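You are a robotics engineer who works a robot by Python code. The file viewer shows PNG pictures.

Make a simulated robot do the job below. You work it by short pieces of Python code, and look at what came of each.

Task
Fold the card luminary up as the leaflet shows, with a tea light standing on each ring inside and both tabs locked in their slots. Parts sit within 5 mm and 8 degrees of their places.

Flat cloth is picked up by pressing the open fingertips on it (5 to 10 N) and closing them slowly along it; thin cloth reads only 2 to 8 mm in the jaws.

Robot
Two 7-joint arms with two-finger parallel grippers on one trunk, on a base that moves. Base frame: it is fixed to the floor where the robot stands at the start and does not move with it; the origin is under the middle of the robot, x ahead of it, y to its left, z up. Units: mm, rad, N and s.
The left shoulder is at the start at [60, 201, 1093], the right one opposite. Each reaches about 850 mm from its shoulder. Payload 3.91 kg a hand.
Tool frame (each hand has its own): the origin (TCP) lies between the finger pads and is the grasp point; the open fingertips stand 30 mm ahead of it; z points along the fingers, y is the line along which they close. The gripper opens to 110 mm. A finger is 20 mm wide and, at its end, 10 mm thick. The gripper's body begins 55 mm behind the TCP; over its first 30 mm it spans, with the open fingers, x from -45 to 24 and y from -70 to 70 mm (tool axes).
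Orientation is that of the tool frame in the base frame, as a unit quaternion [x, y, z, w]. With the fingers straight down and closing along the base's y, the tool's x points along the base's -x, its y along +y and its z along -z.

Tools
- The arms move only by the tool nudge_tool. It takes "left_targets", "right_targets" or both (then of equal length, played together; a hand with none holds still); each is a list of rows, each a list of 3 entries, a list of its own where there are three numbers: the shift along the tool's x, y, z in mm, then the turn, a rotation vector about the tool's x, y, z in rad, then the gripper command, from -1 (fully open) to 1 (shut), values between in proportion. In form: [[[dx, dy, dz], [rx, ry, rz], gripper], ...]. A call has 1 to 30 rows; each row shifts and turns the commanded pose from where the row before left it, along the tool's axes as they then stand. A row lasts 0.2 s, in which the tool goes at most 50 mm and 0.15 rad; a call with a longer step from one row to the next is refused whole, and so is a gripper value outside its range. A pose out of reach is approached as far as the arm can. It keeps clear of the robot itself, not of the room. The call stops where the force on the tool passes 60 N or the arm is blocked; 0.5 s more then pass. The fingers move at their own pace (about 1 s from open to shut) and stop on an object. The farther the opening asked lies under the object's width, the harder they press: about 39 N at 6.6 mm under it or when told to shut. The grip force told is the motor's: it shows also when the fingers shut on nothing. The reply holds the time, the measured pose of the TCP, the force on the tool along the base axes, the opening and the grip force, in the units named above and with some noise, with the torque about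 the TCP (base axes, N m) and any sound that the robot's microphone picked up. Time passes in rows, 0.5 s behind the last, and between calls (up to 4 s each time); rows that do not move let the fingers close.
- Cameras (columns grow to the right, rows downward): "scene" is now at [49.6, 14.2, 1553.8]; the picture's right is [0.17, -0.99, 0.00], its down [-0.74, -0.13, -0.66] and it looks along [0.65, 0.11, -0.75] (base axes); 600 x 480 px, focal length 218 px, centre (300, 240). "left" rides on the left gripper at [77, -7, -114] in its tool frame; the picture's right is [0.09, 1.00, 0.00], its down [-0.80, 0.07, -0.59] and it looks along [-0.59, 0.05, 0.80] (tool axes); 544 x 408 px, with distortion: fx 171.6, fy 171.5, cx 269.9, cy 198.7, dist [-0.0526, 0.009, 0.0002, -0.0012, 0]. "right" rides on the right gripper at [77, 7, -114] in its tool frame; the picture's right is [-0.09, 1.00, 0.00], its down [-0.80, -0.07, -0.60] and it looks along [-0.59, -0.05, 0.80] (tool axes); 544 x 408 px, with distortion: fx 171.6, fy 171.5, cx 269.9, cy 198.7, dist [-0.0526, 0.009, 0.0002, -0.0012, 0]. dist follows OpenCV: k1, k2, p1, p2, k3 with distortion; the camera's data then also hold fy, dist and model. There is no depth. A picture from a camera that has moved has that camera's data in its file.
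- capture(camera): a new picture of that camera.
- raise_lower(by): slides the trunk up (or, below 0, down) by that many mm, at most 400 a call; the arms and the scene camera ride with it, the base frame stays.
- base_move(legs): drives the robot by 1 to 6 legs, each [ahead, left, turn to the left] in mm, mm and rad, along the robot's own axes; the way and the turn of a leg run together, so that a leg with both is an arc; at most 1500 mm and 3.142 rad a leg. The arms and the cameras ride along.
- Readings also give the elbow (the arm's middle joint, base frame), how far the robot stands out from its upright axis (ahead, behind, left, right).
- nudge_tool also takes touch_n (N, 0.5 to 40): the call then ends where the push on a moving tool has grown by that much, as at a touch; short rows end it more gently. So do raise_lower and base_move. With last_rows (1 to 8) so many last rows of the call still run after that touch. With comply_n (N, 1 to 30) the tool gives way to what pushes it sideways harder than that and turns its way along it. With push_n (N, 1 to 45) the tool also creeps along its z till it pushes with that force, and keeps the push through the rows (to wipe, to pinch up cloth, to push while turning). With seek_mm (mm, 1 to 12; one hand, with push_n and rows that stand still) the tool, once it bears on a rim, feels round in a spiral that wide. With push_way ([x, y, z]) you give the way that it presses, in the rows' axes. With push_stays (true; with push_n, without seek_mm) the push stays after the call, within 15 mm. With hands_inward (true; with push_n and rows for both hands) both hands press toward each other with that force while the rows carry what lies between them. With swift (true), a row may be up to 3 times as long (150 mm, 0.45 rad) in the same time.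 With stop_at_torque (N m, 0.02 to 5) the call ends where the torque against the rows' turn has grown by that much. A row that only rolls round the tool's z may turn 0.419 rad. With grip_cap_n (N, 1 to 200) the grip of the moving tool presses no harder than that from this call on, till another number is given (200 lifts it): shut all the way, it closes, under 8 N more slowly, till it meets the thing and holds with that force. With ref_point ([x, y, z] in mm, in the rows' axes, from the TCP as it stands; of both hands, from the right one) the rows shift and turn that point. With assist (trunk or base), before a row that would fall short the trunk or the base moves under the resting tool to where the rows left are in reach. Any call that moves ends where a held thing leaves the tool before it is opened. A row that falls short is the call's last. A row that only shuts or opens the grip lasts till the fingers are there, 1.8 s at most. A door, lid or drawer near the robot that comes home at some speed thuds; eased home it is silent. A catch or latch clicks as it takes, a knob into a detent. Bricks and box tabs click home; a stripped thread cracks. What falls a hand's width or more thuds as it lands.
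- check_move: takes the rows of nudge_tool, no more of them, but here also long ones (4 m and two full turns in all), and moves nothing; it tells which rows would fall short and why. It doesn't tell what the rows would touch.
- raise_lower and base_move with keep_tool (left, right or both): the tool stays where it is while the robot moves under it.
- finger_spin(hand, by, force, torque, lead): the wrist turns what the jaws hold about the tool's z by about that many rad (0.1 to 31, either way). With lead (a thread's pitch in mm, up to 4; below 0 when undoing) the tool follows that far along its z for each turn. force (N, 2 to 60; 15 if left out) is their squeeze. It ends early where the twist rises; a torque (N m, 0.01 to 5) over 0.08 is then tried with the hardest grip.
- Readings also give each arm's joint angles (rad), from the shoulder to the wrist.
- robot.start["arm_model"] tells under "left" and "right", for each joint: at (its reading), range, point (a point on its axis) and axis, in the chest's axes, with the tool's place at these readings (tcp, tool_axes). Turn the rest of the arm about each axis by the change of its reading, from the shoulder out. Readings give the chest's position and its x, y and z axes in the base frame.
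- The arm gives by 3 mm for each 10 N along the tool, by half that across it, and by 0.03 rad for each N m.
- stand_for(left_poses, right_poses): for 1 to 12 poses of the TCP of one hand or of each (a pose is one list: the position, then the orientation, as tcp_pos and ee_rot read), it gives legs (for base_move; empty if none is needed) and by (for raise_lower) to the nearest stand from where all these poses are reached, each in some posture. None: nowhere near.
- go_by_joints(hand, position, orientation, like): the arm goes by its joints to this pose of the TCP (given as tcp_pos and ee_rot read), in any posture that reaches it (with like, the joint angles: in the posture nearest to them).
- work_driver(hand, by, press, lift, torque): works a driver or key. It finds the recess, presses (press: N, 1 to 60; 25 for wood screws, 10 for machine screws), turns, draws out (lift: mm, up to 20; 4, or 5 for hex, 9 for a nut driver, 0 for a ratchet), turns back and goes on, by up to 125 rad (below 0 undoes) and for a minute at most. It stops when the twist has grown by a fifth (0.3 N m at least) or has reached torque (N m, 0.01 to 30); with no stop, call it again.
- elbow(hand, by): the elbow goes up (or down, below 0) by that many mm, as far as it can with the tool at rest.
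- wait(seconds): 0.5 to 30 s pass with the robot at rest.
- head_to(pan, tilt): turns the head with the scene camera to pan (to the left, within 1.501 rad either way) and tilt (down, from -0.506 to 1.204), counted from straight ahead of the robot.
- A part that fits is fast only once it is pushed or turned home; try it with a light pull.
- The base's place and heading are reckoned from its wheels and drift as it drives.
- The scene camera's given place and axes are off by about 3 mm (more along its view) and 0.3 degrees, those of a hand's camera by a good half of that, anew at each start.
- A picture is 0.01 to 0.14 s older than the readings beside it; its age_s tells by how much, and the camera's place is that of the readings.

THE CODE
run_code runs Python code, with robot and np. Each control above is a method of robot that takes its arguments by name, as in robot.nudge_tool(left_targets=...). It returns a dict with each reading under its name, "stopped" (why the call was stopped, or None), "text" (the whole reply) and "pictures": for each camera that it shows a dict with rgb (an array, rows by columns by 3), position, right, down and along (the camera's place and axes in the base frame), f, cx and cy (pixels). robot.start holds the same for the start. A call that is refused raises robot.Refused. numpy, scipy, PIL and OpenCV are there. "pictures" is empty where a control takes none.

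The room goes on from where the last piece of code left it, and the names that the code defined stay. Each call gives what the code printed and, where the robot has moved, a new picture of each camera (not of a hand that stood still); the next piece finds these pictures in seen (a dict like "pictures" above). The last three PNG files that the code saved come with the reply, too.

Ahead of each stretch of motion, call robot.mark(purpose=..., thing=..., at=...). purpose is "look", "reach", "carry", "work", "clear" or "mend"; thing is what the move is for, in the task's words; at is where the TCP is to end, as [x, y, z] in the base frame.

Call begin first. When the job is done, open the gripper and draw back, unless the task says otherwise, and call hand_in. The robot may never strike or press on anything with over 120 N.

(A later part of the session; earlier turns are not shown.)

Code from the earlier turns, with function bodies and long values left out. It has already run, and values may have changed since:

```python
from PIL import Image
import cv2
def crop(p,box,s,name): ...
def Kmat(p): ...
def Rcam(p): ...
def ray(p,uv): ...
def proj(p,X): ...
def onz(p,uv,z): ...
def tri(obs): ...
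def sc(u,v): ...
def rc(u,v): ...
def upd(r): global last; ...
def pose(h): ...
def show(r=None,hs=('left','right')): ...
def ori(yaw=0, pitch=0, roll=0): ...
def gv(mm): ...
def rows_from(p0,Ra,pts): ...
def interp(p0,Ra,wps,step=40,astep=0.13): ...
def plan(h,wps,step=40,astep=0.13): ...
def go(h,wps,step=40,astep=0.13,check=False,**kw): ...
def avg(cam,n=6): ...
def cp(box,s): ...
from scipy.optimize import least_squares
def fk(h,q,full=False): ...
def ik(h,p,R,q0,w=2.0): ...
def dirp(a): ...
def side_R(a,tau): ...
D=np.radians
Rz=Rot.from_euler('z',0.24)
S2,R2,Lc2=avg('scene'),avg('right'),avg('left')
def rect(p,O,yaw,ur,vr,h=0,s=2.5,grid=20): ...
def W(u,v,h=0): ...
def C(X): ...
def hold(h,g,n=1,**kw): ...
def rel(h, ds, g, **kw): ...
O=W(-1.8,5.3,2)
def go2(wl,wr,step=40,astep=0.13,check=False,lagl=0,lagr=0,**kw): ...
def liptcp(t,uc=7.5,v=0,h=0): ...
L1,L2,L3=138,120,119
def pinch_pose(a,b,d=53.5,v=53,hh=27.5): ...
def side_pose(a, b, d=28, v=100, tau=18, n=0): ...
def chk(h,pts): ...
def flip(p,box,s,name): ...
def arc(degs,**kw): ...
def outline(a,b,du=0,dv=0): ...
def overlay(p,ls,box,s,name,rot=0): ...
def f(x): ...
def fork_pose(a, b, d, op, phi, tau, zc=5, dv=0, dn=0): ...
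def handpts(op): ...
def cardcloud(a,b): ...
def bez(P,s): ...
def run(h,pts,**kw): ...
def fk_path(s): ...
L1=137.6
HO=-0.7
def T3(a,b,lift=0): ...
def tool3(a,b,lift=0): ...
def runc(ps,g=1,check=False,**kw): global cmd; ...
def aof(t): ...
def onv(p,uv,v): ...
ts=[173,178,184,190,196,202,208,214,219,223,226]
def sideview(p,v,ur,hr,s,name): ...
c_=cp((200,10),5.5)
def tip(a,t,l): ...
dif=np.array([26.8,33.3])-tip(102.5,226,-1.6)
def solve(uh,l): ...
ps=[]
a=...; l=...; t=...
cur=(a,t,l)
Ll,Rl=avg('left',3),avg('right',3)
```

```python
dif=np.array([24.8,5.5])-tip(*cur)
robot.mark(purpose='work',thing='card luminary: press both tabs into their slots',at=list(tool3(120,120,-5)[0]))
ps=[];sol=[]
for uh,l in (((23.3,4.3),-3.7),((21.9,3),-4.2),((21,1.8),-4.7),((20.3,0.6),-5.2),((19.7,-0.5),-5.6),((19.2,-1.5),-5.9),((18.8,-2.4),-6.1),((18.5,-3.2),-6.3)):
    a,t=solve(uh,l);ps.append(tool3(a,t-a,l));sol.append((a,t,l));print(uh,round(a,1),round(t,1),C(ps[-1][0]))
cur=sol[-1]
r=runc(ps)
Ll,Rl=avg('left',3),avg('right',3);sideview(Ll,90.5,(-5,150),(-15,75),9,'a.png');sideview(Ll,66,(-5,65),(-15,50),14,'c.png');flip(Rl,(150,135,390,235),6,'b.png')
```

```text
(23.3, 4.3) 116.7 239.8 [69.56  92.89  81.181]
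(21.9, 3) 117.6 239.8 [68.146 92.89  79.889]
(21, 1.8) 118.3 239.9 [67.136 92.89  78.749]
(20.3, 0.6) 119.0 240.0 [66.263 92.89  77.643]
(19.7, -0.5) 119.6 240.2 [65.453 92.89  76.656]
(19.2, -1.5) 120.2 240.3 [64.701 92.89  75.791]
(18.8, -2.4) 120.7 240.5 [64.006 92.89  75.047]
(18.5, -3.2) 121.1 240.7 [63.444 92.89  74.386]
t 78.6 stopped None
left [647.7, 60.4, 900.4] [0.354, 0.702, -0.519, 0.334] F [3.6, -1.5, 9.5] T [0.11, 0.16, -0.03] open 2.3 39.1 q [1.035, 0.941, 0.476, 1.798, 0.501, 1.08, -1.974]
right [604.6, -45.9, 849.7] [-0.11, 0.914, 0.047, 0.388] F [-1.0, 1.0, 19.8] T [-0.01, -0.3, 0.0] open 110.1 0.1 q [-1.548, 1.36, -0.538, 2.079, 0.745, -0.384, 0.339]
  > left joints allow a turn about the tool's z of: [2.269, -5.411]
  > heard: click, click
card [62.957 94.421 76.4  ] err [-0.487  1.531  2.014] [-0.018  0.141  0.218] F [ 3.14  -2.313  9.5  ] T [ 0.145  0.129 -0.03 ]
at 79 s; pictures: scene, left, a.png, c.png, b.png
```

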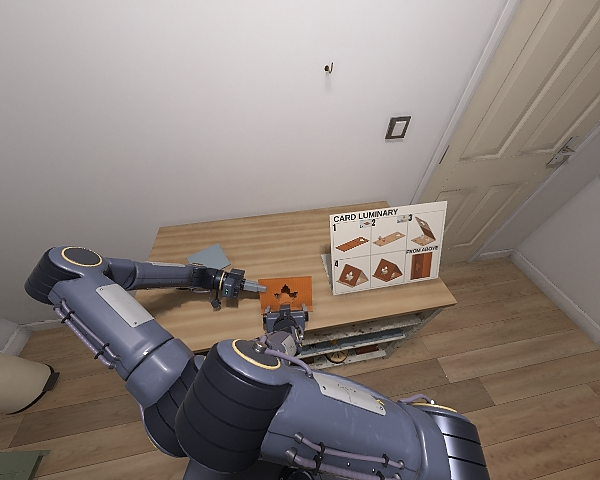

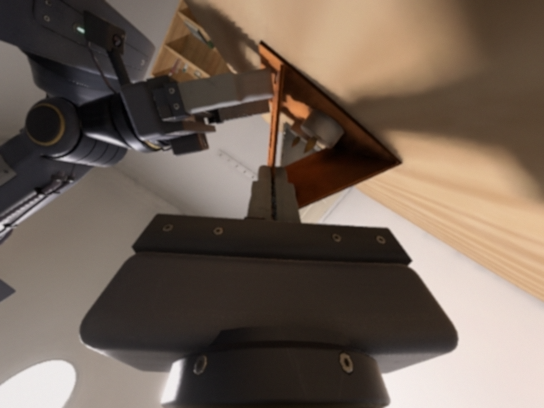

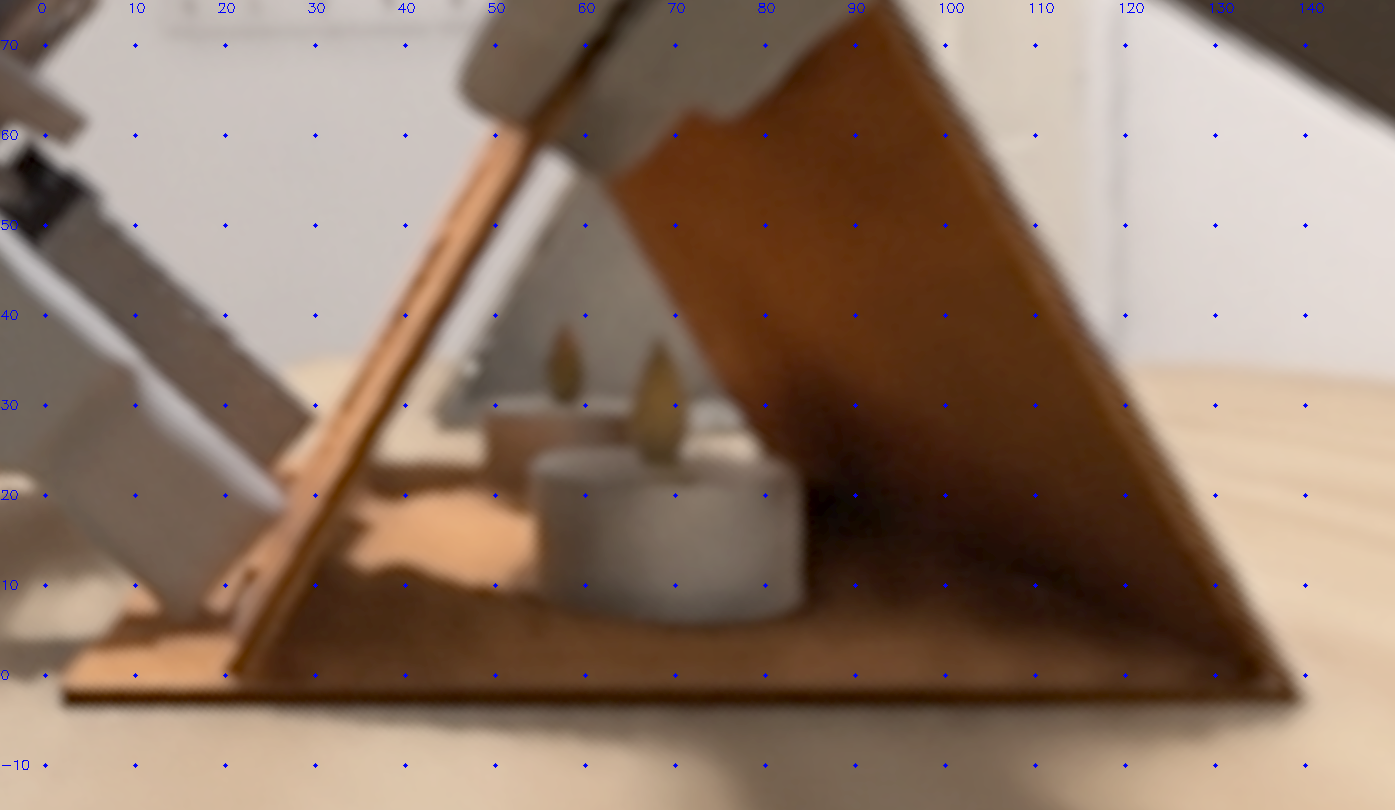

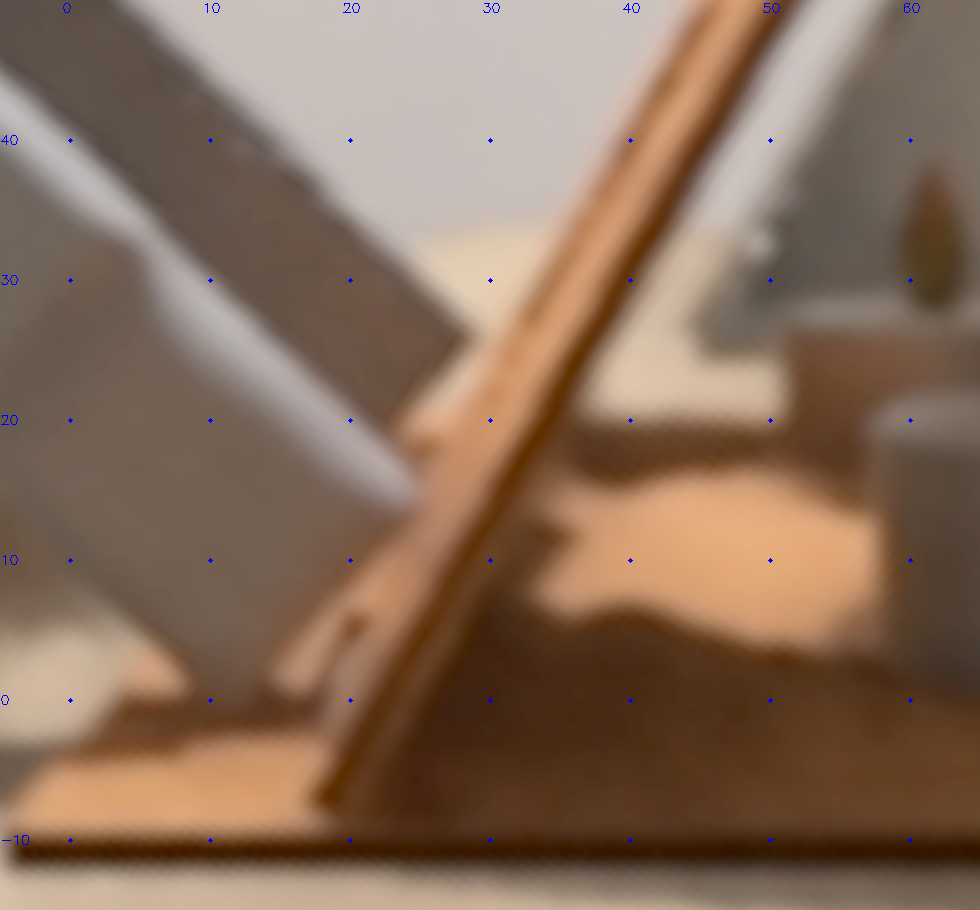

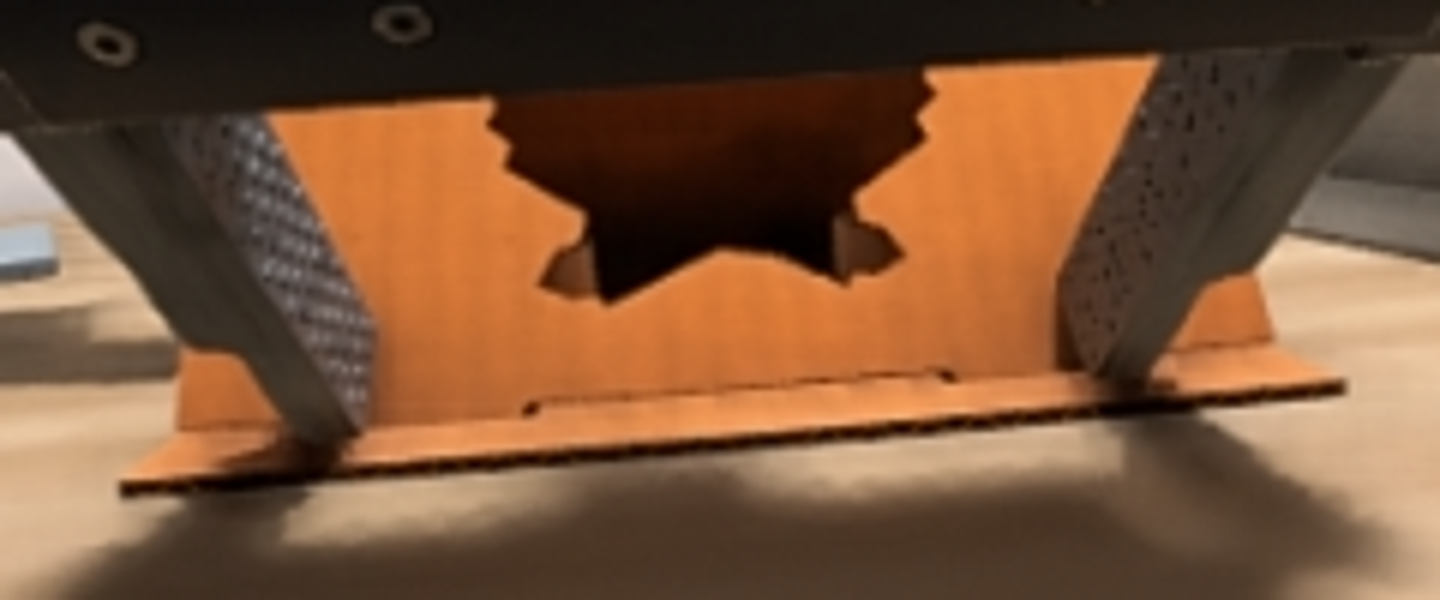

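```python
robot.mark(purpose='work',thing='card luminary: try the tabs with a light pull',at=list(W(64.8,93.5,78)))
r=rel('left',[[0.3,0.1,0.5]]*6+[[0,0,0]]*3,1);show(r)
Ll,Rl=avg('left',3),avg('right',3);sideview(Ll,90.5,(-5,150),(-15,75),9,'a.png');flip(Rl,(150,135,390,235),6,'b.png')
```

```text
t 80.5 stopped None
left [647.6, 60.4, 900.5] [0.354, 0.702, -0.519, 0.334] F [-0.3, -3.2, 0.0] T [-0.02, 0.15, 0.04] open 2.3 39.0 q [1.035, 0.939, 0.478, 1.798, 0.501, 1.08, -1.972]
  > left joints allow a turn about the tool's z of: [2.269, -5.411]
   card: [62.86  94.445 76.5  ]
t 80.5 stopped None
left [647.6, 60.4, 900.5] [0.354, 0.702, -0.519, 0.334] F [-0.3, -3.2, 0.0] T [-0.02, 0.15, 0.04] open 2.3 39.0 q [1.035, 0.939, 0.478, 1.798, 0.501, 1.08, -1.972]
right [604.6, -45.8, 849.7] [-0.11, 0.913, 0.047, 0.389] F [-0.9, -0.5, 18.2] T [0.03, -0.32, -0.01] open 110.1 0.0 q [-1.55, 1.36, -0.538, 2.079, 0.747, -0.384, 0.339]
  > left joints allow a turn about the tool's z of: [2.269, -5.411]
at 81 s; pictures: scene, a.png, b.png
```

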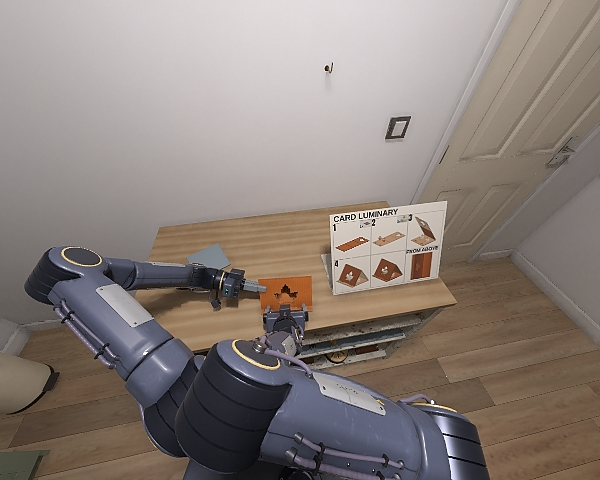

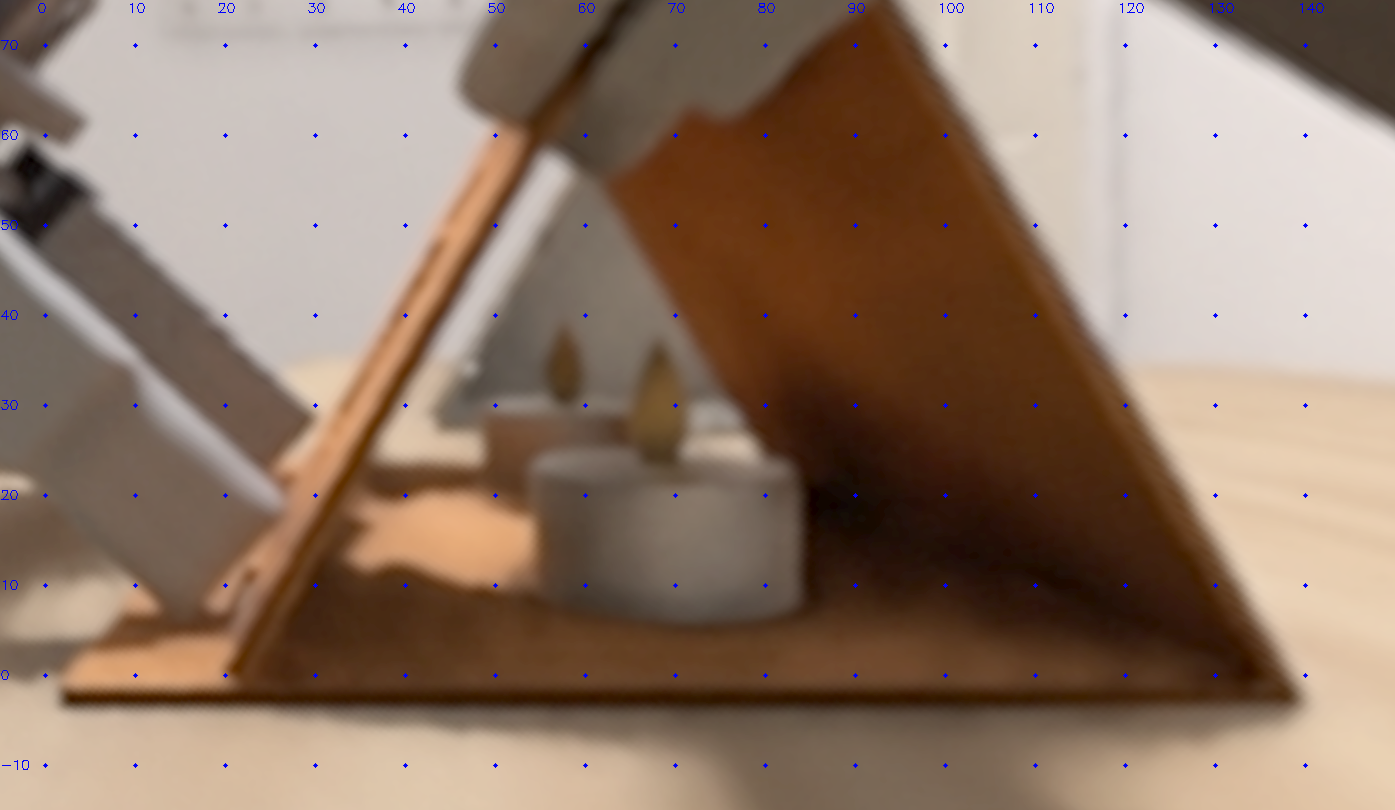

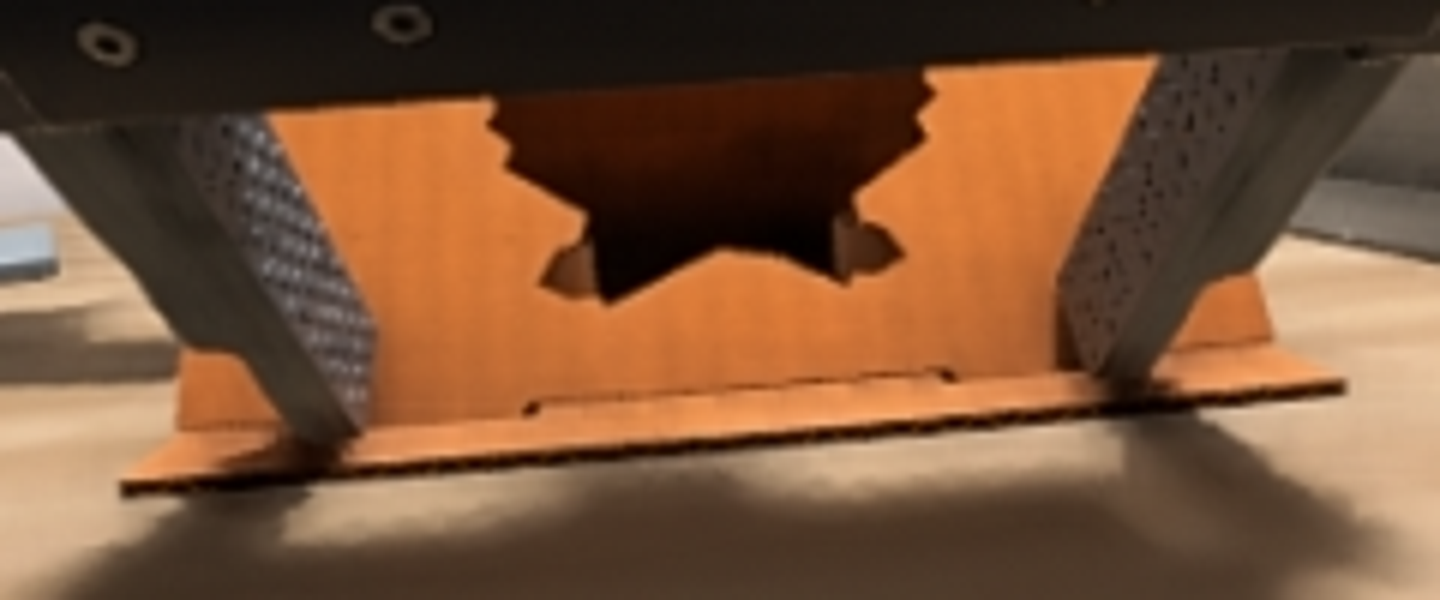

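```python
r=rel('left',[[0.3,0,0.5]]*2+[[0,0,0]]*3,1);show(r)
Ll,Rl=avg('left',3),avg('right',3);sideview(Ll,90.5,(-5,150),(-15,75),9,'a.png');flip(Rl,(150,135,390,235),6,'b.png')
```

```text
t 81.6 stopped None
left [647.5, 60.4, 900.7] [0.355, 0.701, -0.519, 0.335] F [-1.3, -3.3, -3.5] T [-0.02, 0.13, 0.01] open 2.3 39.2 q [1.037, 0.939, 0.478, 1.799, 0.501, 1.079, -1.974]
  > left joints allow a turn about the tool's z of: [2.269, -5.411]
   card: [62.763 94.469 76.7  ]
t 81.6 stopped None
left [647.5, 60.4, 900.7] [0.355, 0.701, -0.519, 0.335] F [-1.3, -3.3, -3.5] T [-0.02, 0.13, 0.01] open 2.3 39.2 q [1.037, 0.939, 0.478, 1.799, 0.501, 1.079, -1.974]
right [604.6, -45.8, 849.7] [-0.11, 0.913, 0.047, 0.389] F [0.5, -0.2, 18.0] T [0.05, -0.24, -0.02] open 110.1 0.1 q [-1.55, 1.36, -0.538, 2.079, 0.747, -0.384, 0.339]
  > left joints allow a turn about the tool's z of: [2.269, -5.411]
at 82 s; pictures: scene, a.png, b.png
```

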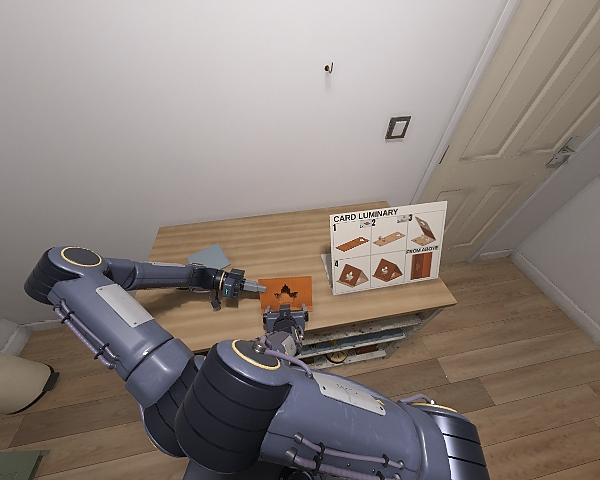

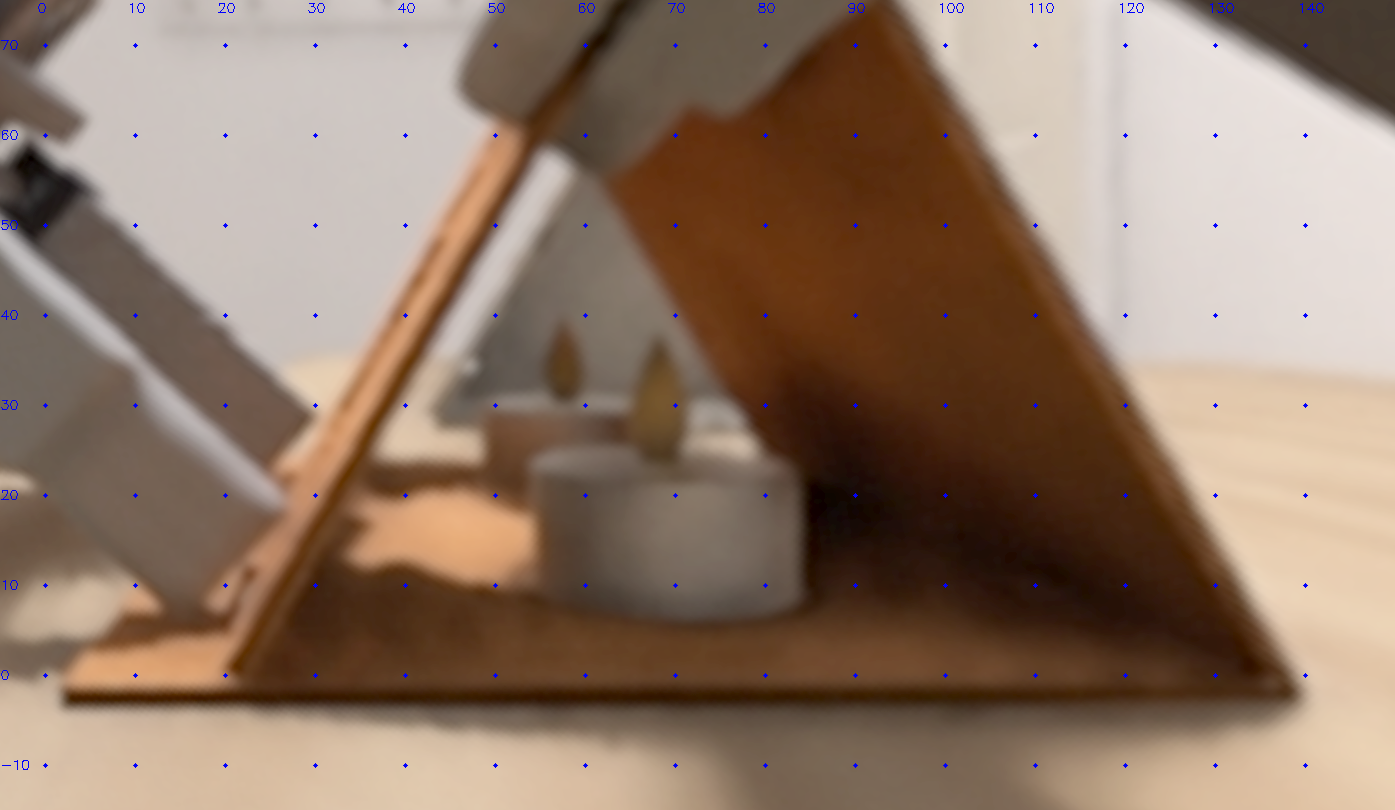

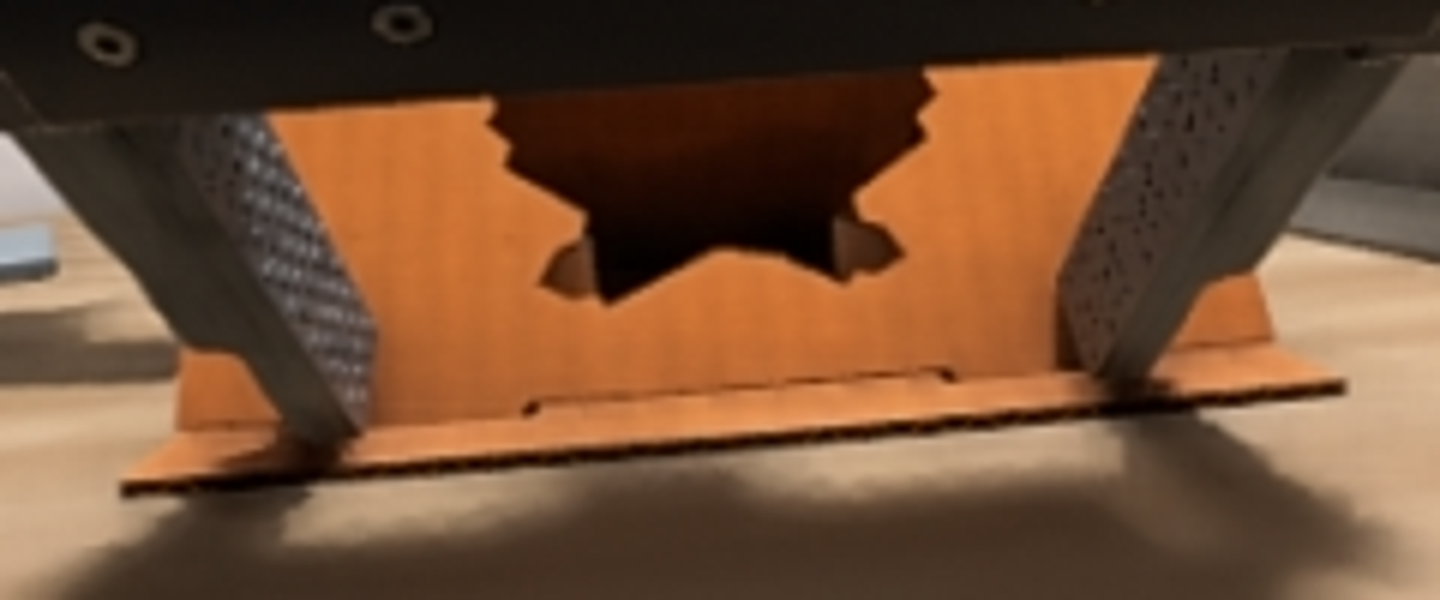

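```python
robot.mark(purpose='clear',thing='card luminary',at=list(W(60,205,120)))
r=rel('left',[[-0.6,-0.3,-1.0],[0,0,0]],gv(13))
Lm=avg('left',3);sideview(Lm,90.5,(-5,150),(-15,110),7,'a.png')
if r['left_opening']>10 and np.linalg.norm(r['left_force'])<2.5:
    r=rel('left',[[-0.5,5,0],[-0.5,10,0],[0,14,0],[0,18,2],[0,24,12],[0,24,18],[0,15,12]],gv(13))
    Lm=avg('left',4);sideview(Lm,90.5,(-15,155),(-15,115),7,'c.png')
p,R=pose('right')
wr=[(p+Rz.apply([-1.5,0,7]),R,-1,4),(p+Rz.apply([-7,-3,25]),R,-1,10),(p+Rz.apply([-45,-110,100]),R,-1,32)]
go('right',wr,check=True)
```

```text
t 83.2 stopped None
left [648.0, 61.4, 901.1] [0.355, 0.701, -0.519, 0.335] F [-1.7, -0.1, 0.0] T [0.03, -0.02, -0.02] open 13.5 0.0 q [1.037, 0.939, 0.478, 1.798, 0.501, 1.08, -1.972]
  > left joints allow a turn about the tool's z of: [2.269, -5.411]
   card: [63.486 95.321 77.1  ]
t 85.1 stopped None
left [622.5, 168.8, 944.1] [0.355, 0.702, -0.52, 0.334] F [0.4, -0.5, -0.2] T [-0.01, -0.01, 0.0] open 13.5 0.0 q [1.176, 0.803, 0.447, 1.641, 0.433, 1.422, -1.925]
  > left joints allow a turn about the tool's z of: [2.269, -5.411]
   card: [ 64.246 205.704 120.1  ]
9 right hand would fall short: row 3, 4, 5, 6, 7, 8, 9 (row 3: the arm would meet the robot's body; short by 7.0 mm and 0.0 rad; another posture of the arm reaches the last pose; with assist the robot looks for a place from which the rows are in reach)
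at 85 s; pictures: scene, left, a.png, c.png
```

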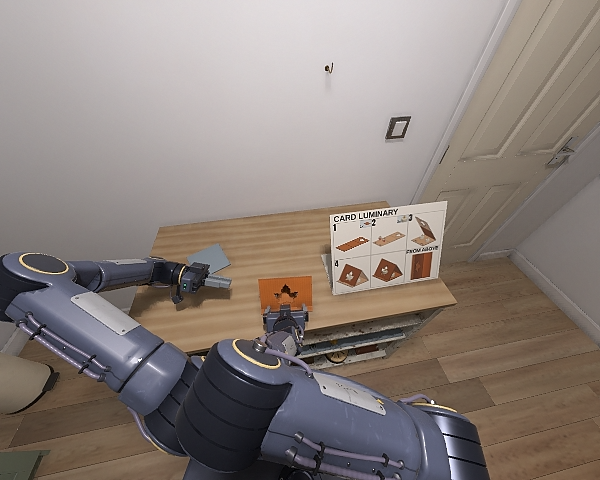

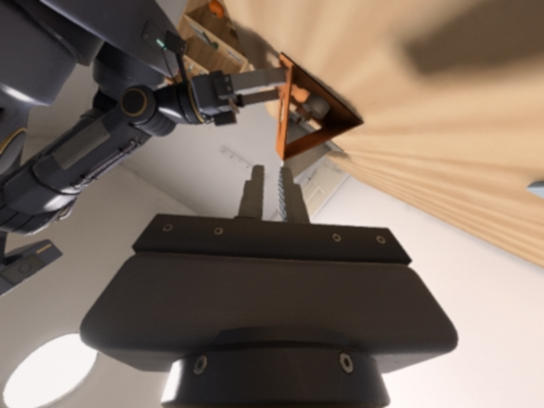

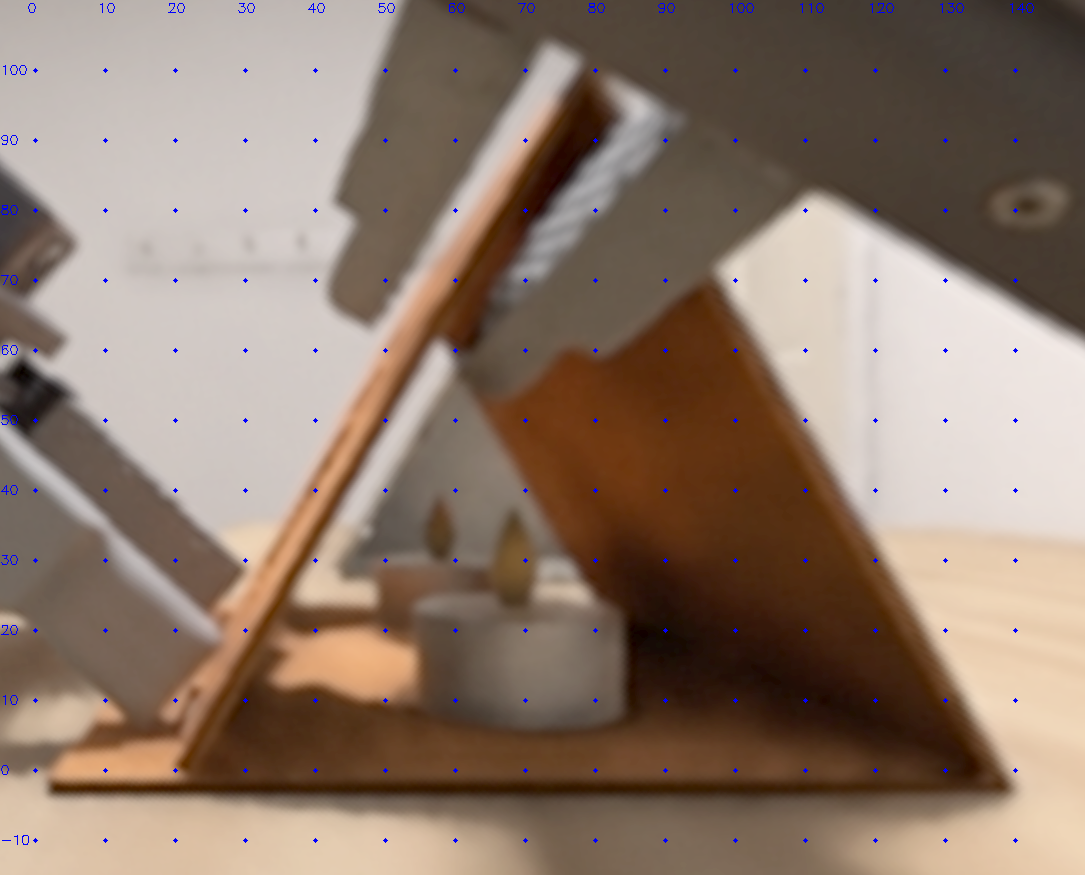

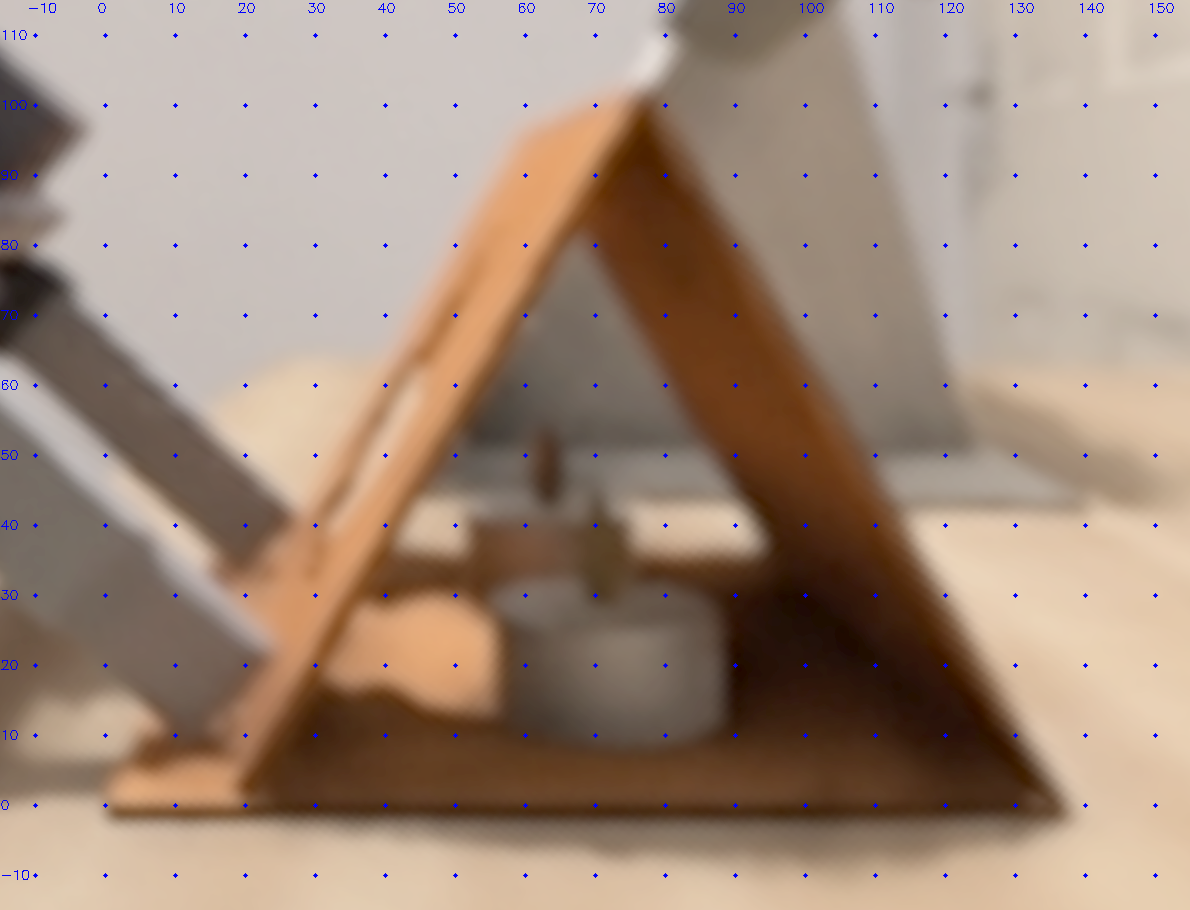

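```python
opts=[[(p+Rz.apply([-0.5,0,8]),R,-1,4.1),(p+Rz.apply([-1,-2,28]),R,-1,11),(p+Rz.apply([-4,-55,70]),R,-1,28),(p+Rz.apply([-45,-170,125]),R,-1,36)],
[(p+Rz.apply([0,0,8]),R,-1,4.1),(p+Rz.apply([0,-2,28]),ori(0.24,D(43)),-1,11),(p+Rz.apply([-8,-55,70]),ori(0.24,D(38)),-1,28),(p+Rz.apply([-45,-170,125]),ori(0.24,D(35)),-1,36)]]
for w in opts: go('right',w,check=True)
```

```text
11 every row is in reach
11 every row is in reach
at 85 s; pictures: scene
```

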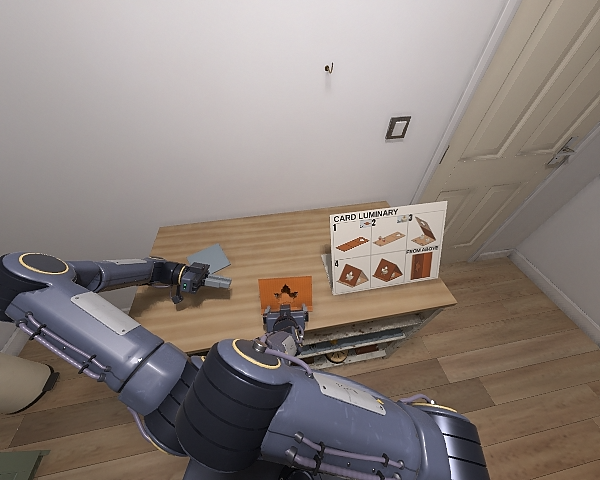

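```python
robot.mark(purpose='clear',thing='card luminary',at=list(opts[0][-1][0]))
rr_=plan('right',opts[0])
r=upd(robot.nudge_tool(right_targets=rr_,left_targets=[[[0,0,0],[0,0,0],-1]]*len(rr_)));show(r)
Ln,Rn,Sn=avg('left'),avg('right'),avg('scene')
sideview(Ln,45.5,(-15,155),(-25,115),7,'a.png')
im=Image.fromarray((255*(Rn['rgb']/255.)**0.7).astype(np.uint8)).crop((290,20,540,200)).rotate(180);im.resize((1250,900),Image.BICUBIC).save('b.png')
Image.fromarray(np.vstack([S2['rgb'][190:330,170:470],Sn['rgb'][190:330,170:470]])).resize((1200,1120),Image.BICUBIC).save('c.png')
```

```text
t 87.8 stopped None
left [623.0, 168.5, 944.1] [0.356, 0.7, -0.519, 0.337] F [0.0, -0.4, 0.4] T [0.0, -0.01, 0.0] open 109.8 0.1 q [1.178, 0.805, 0.45, 1.639, 0.433, 1.426, -1.932]
right [602.4, -221.9, 970.3] [-0.111, 0.917, 0.047, 0.38] F [1.1, 0.1, -0.8] T [-0.02, 0.04, -0.02] open 110.1 0.3 q [-1.321, 0.668, -0.773, 2.588, 0.279, -0.49, 0.129]
  > left joints allow a turn about the tool's z of: [2.269, -5.411]
  > right joints allow a turn about the tool's z of: [4.538, -1.222]
at 88 s; pictures: scene, right, left, a.png, b.png, c.png
```

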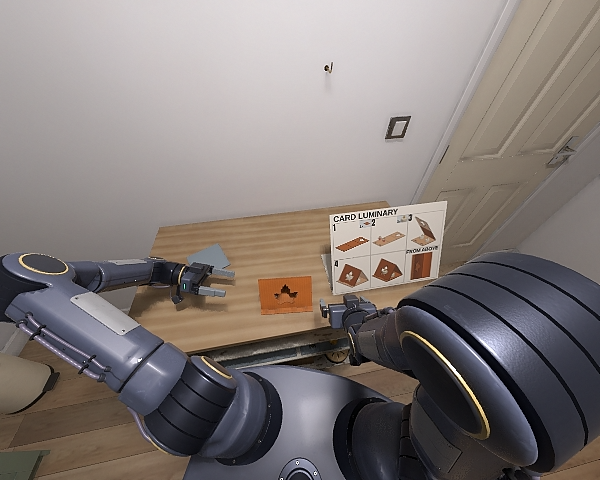

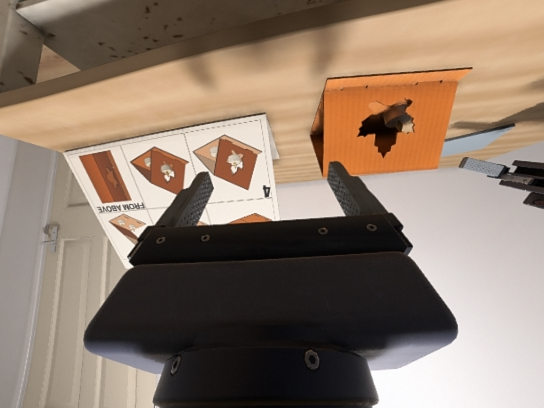

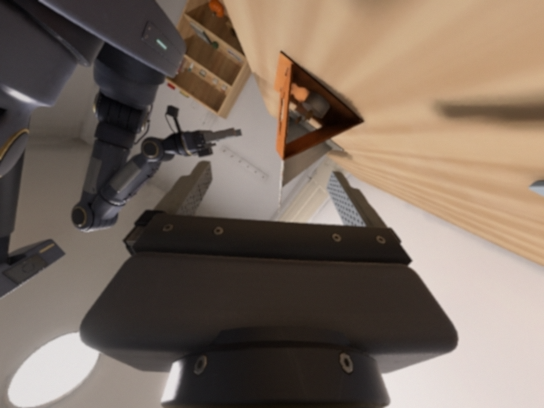

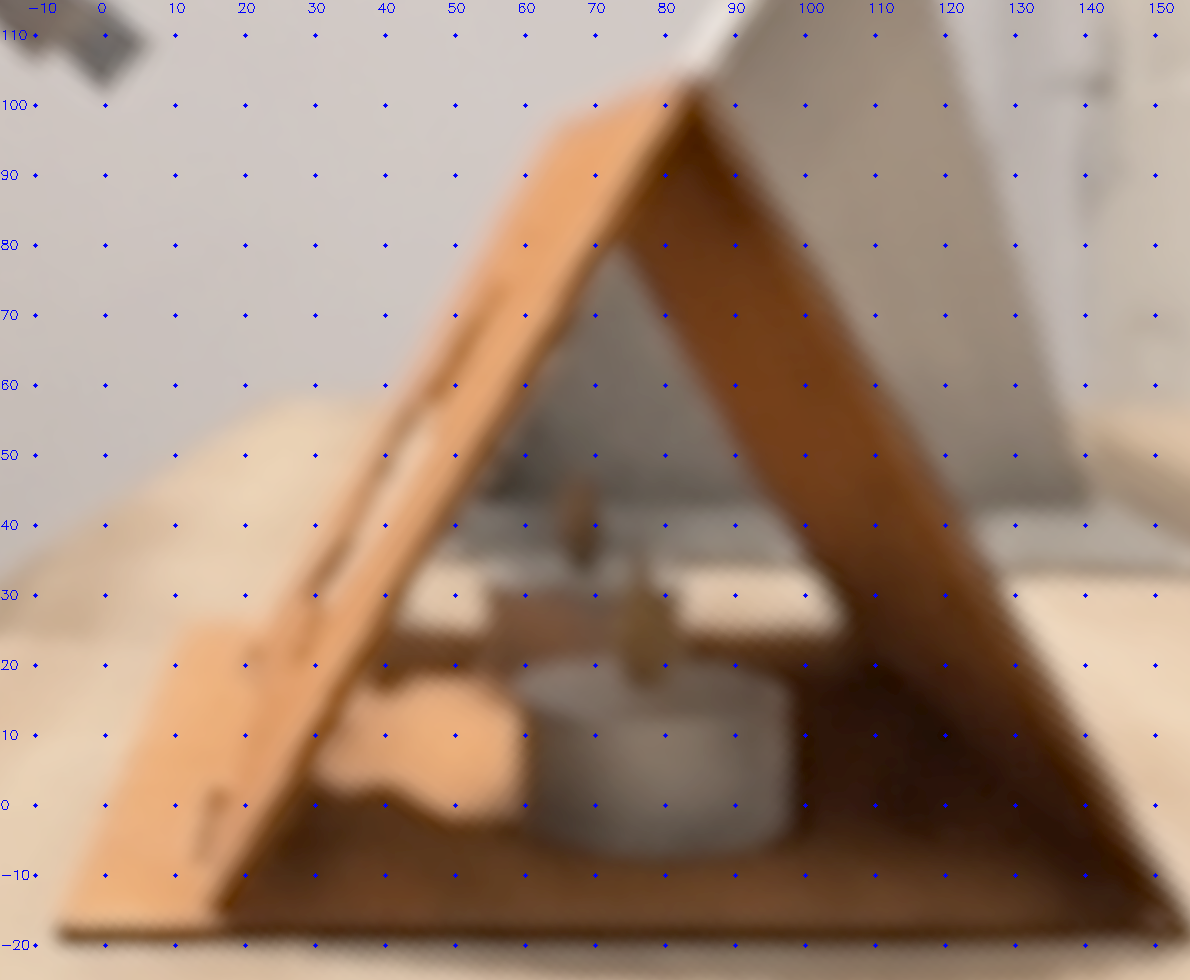

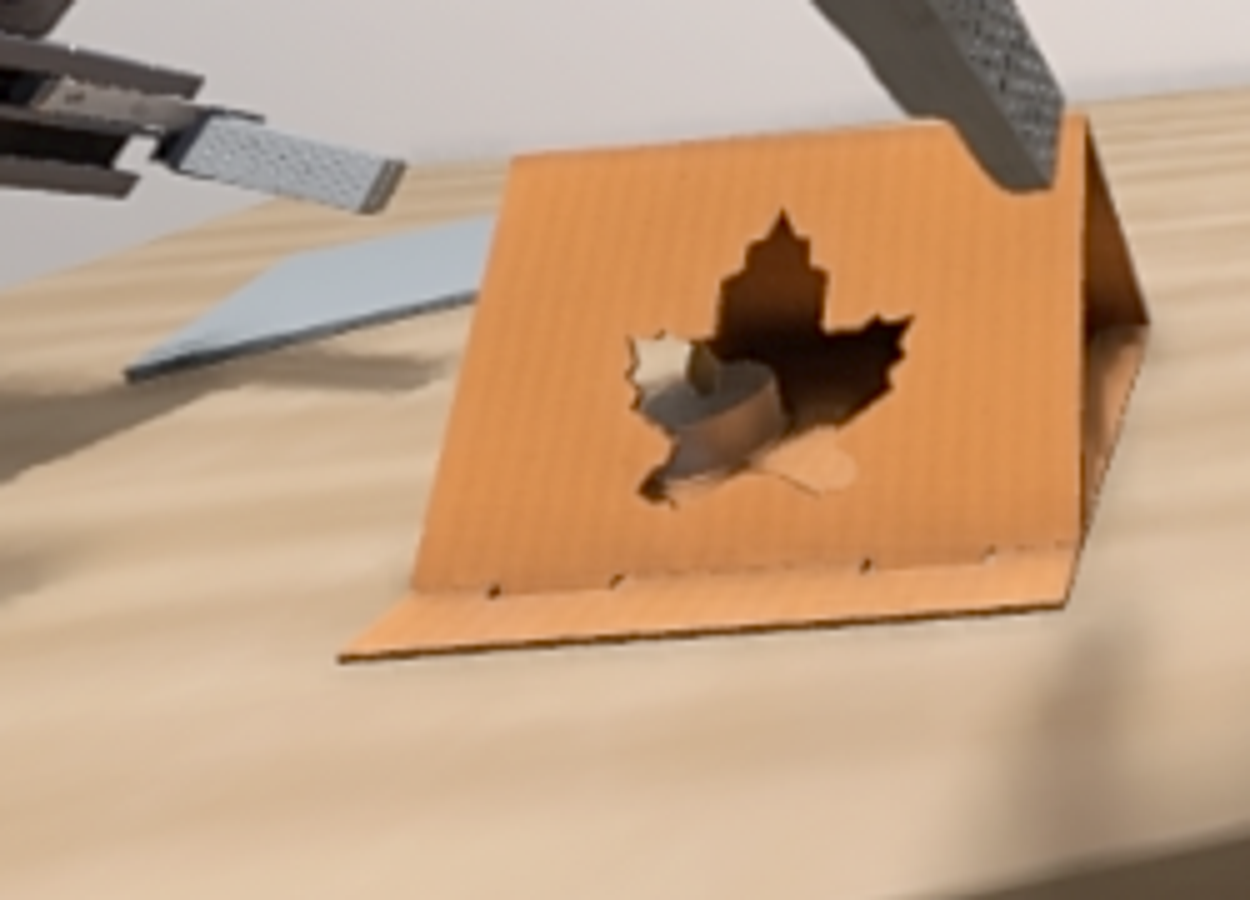

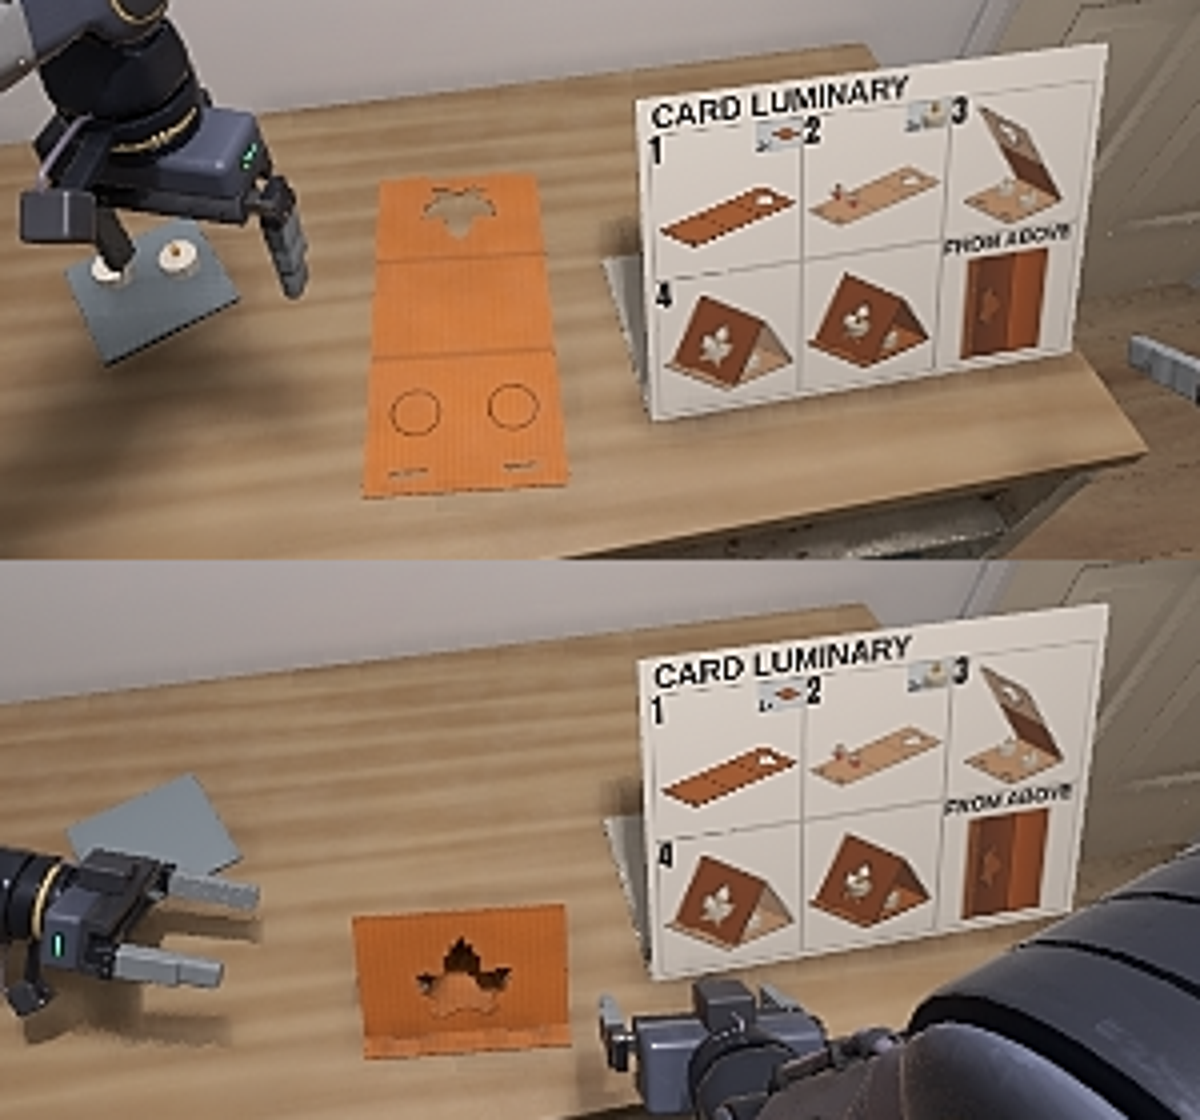

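```python
print('left flame',onv(Ln,proj(Ln,W(77.8,45.5,22))[0],45),'right flame',onv(Ln,proj(Ln,W(67.8,45.5,38))[0],-45))
print('floor ends',onv(Ln,proj(Ln,W(-7,45.5,-18))[0],90),onv(Ln,proj(Ln,W(155,45.5,-18))[0],90),'apex',onv(Ln,proj(Ln,W(84,45.5,103))[0],90))
# sideways: inner rims of the lights seen through the window from the front
f_=lambda u,v:(390-u/6-0.5,235-v/6-0.5)
def onu(p,uv,u):
    o,d=ray(p,uv);o=C(o);d=Rz.inv().apply(d);return o+d*(u-o[0])/d[0]
print('rims',onu(Rl,f_(595,275),79),onu(Rl,f_(833,255),79),'front corners',onu(Rl,f_(120,487),0),onu(Rl,f_(1346,385),0))
```

```text
left flame [77.873 45.    21.9  ] right flame [ 77.301 -45.     23.334]
floor ends [-0.24  90.    -2.211] [137.009  90.     -2.217] apex [ 76.851  90.    100.293]
rims [79.    22.56  10.594] [ 79.    -29.729  11.091] front corners [ 0.    87.05  -0.551] [  0.    -94.101  -0.594]
at 88 s; pictures: none, as the robot has not moved
```

Request:
hand_in()

```text
Handed in.
```

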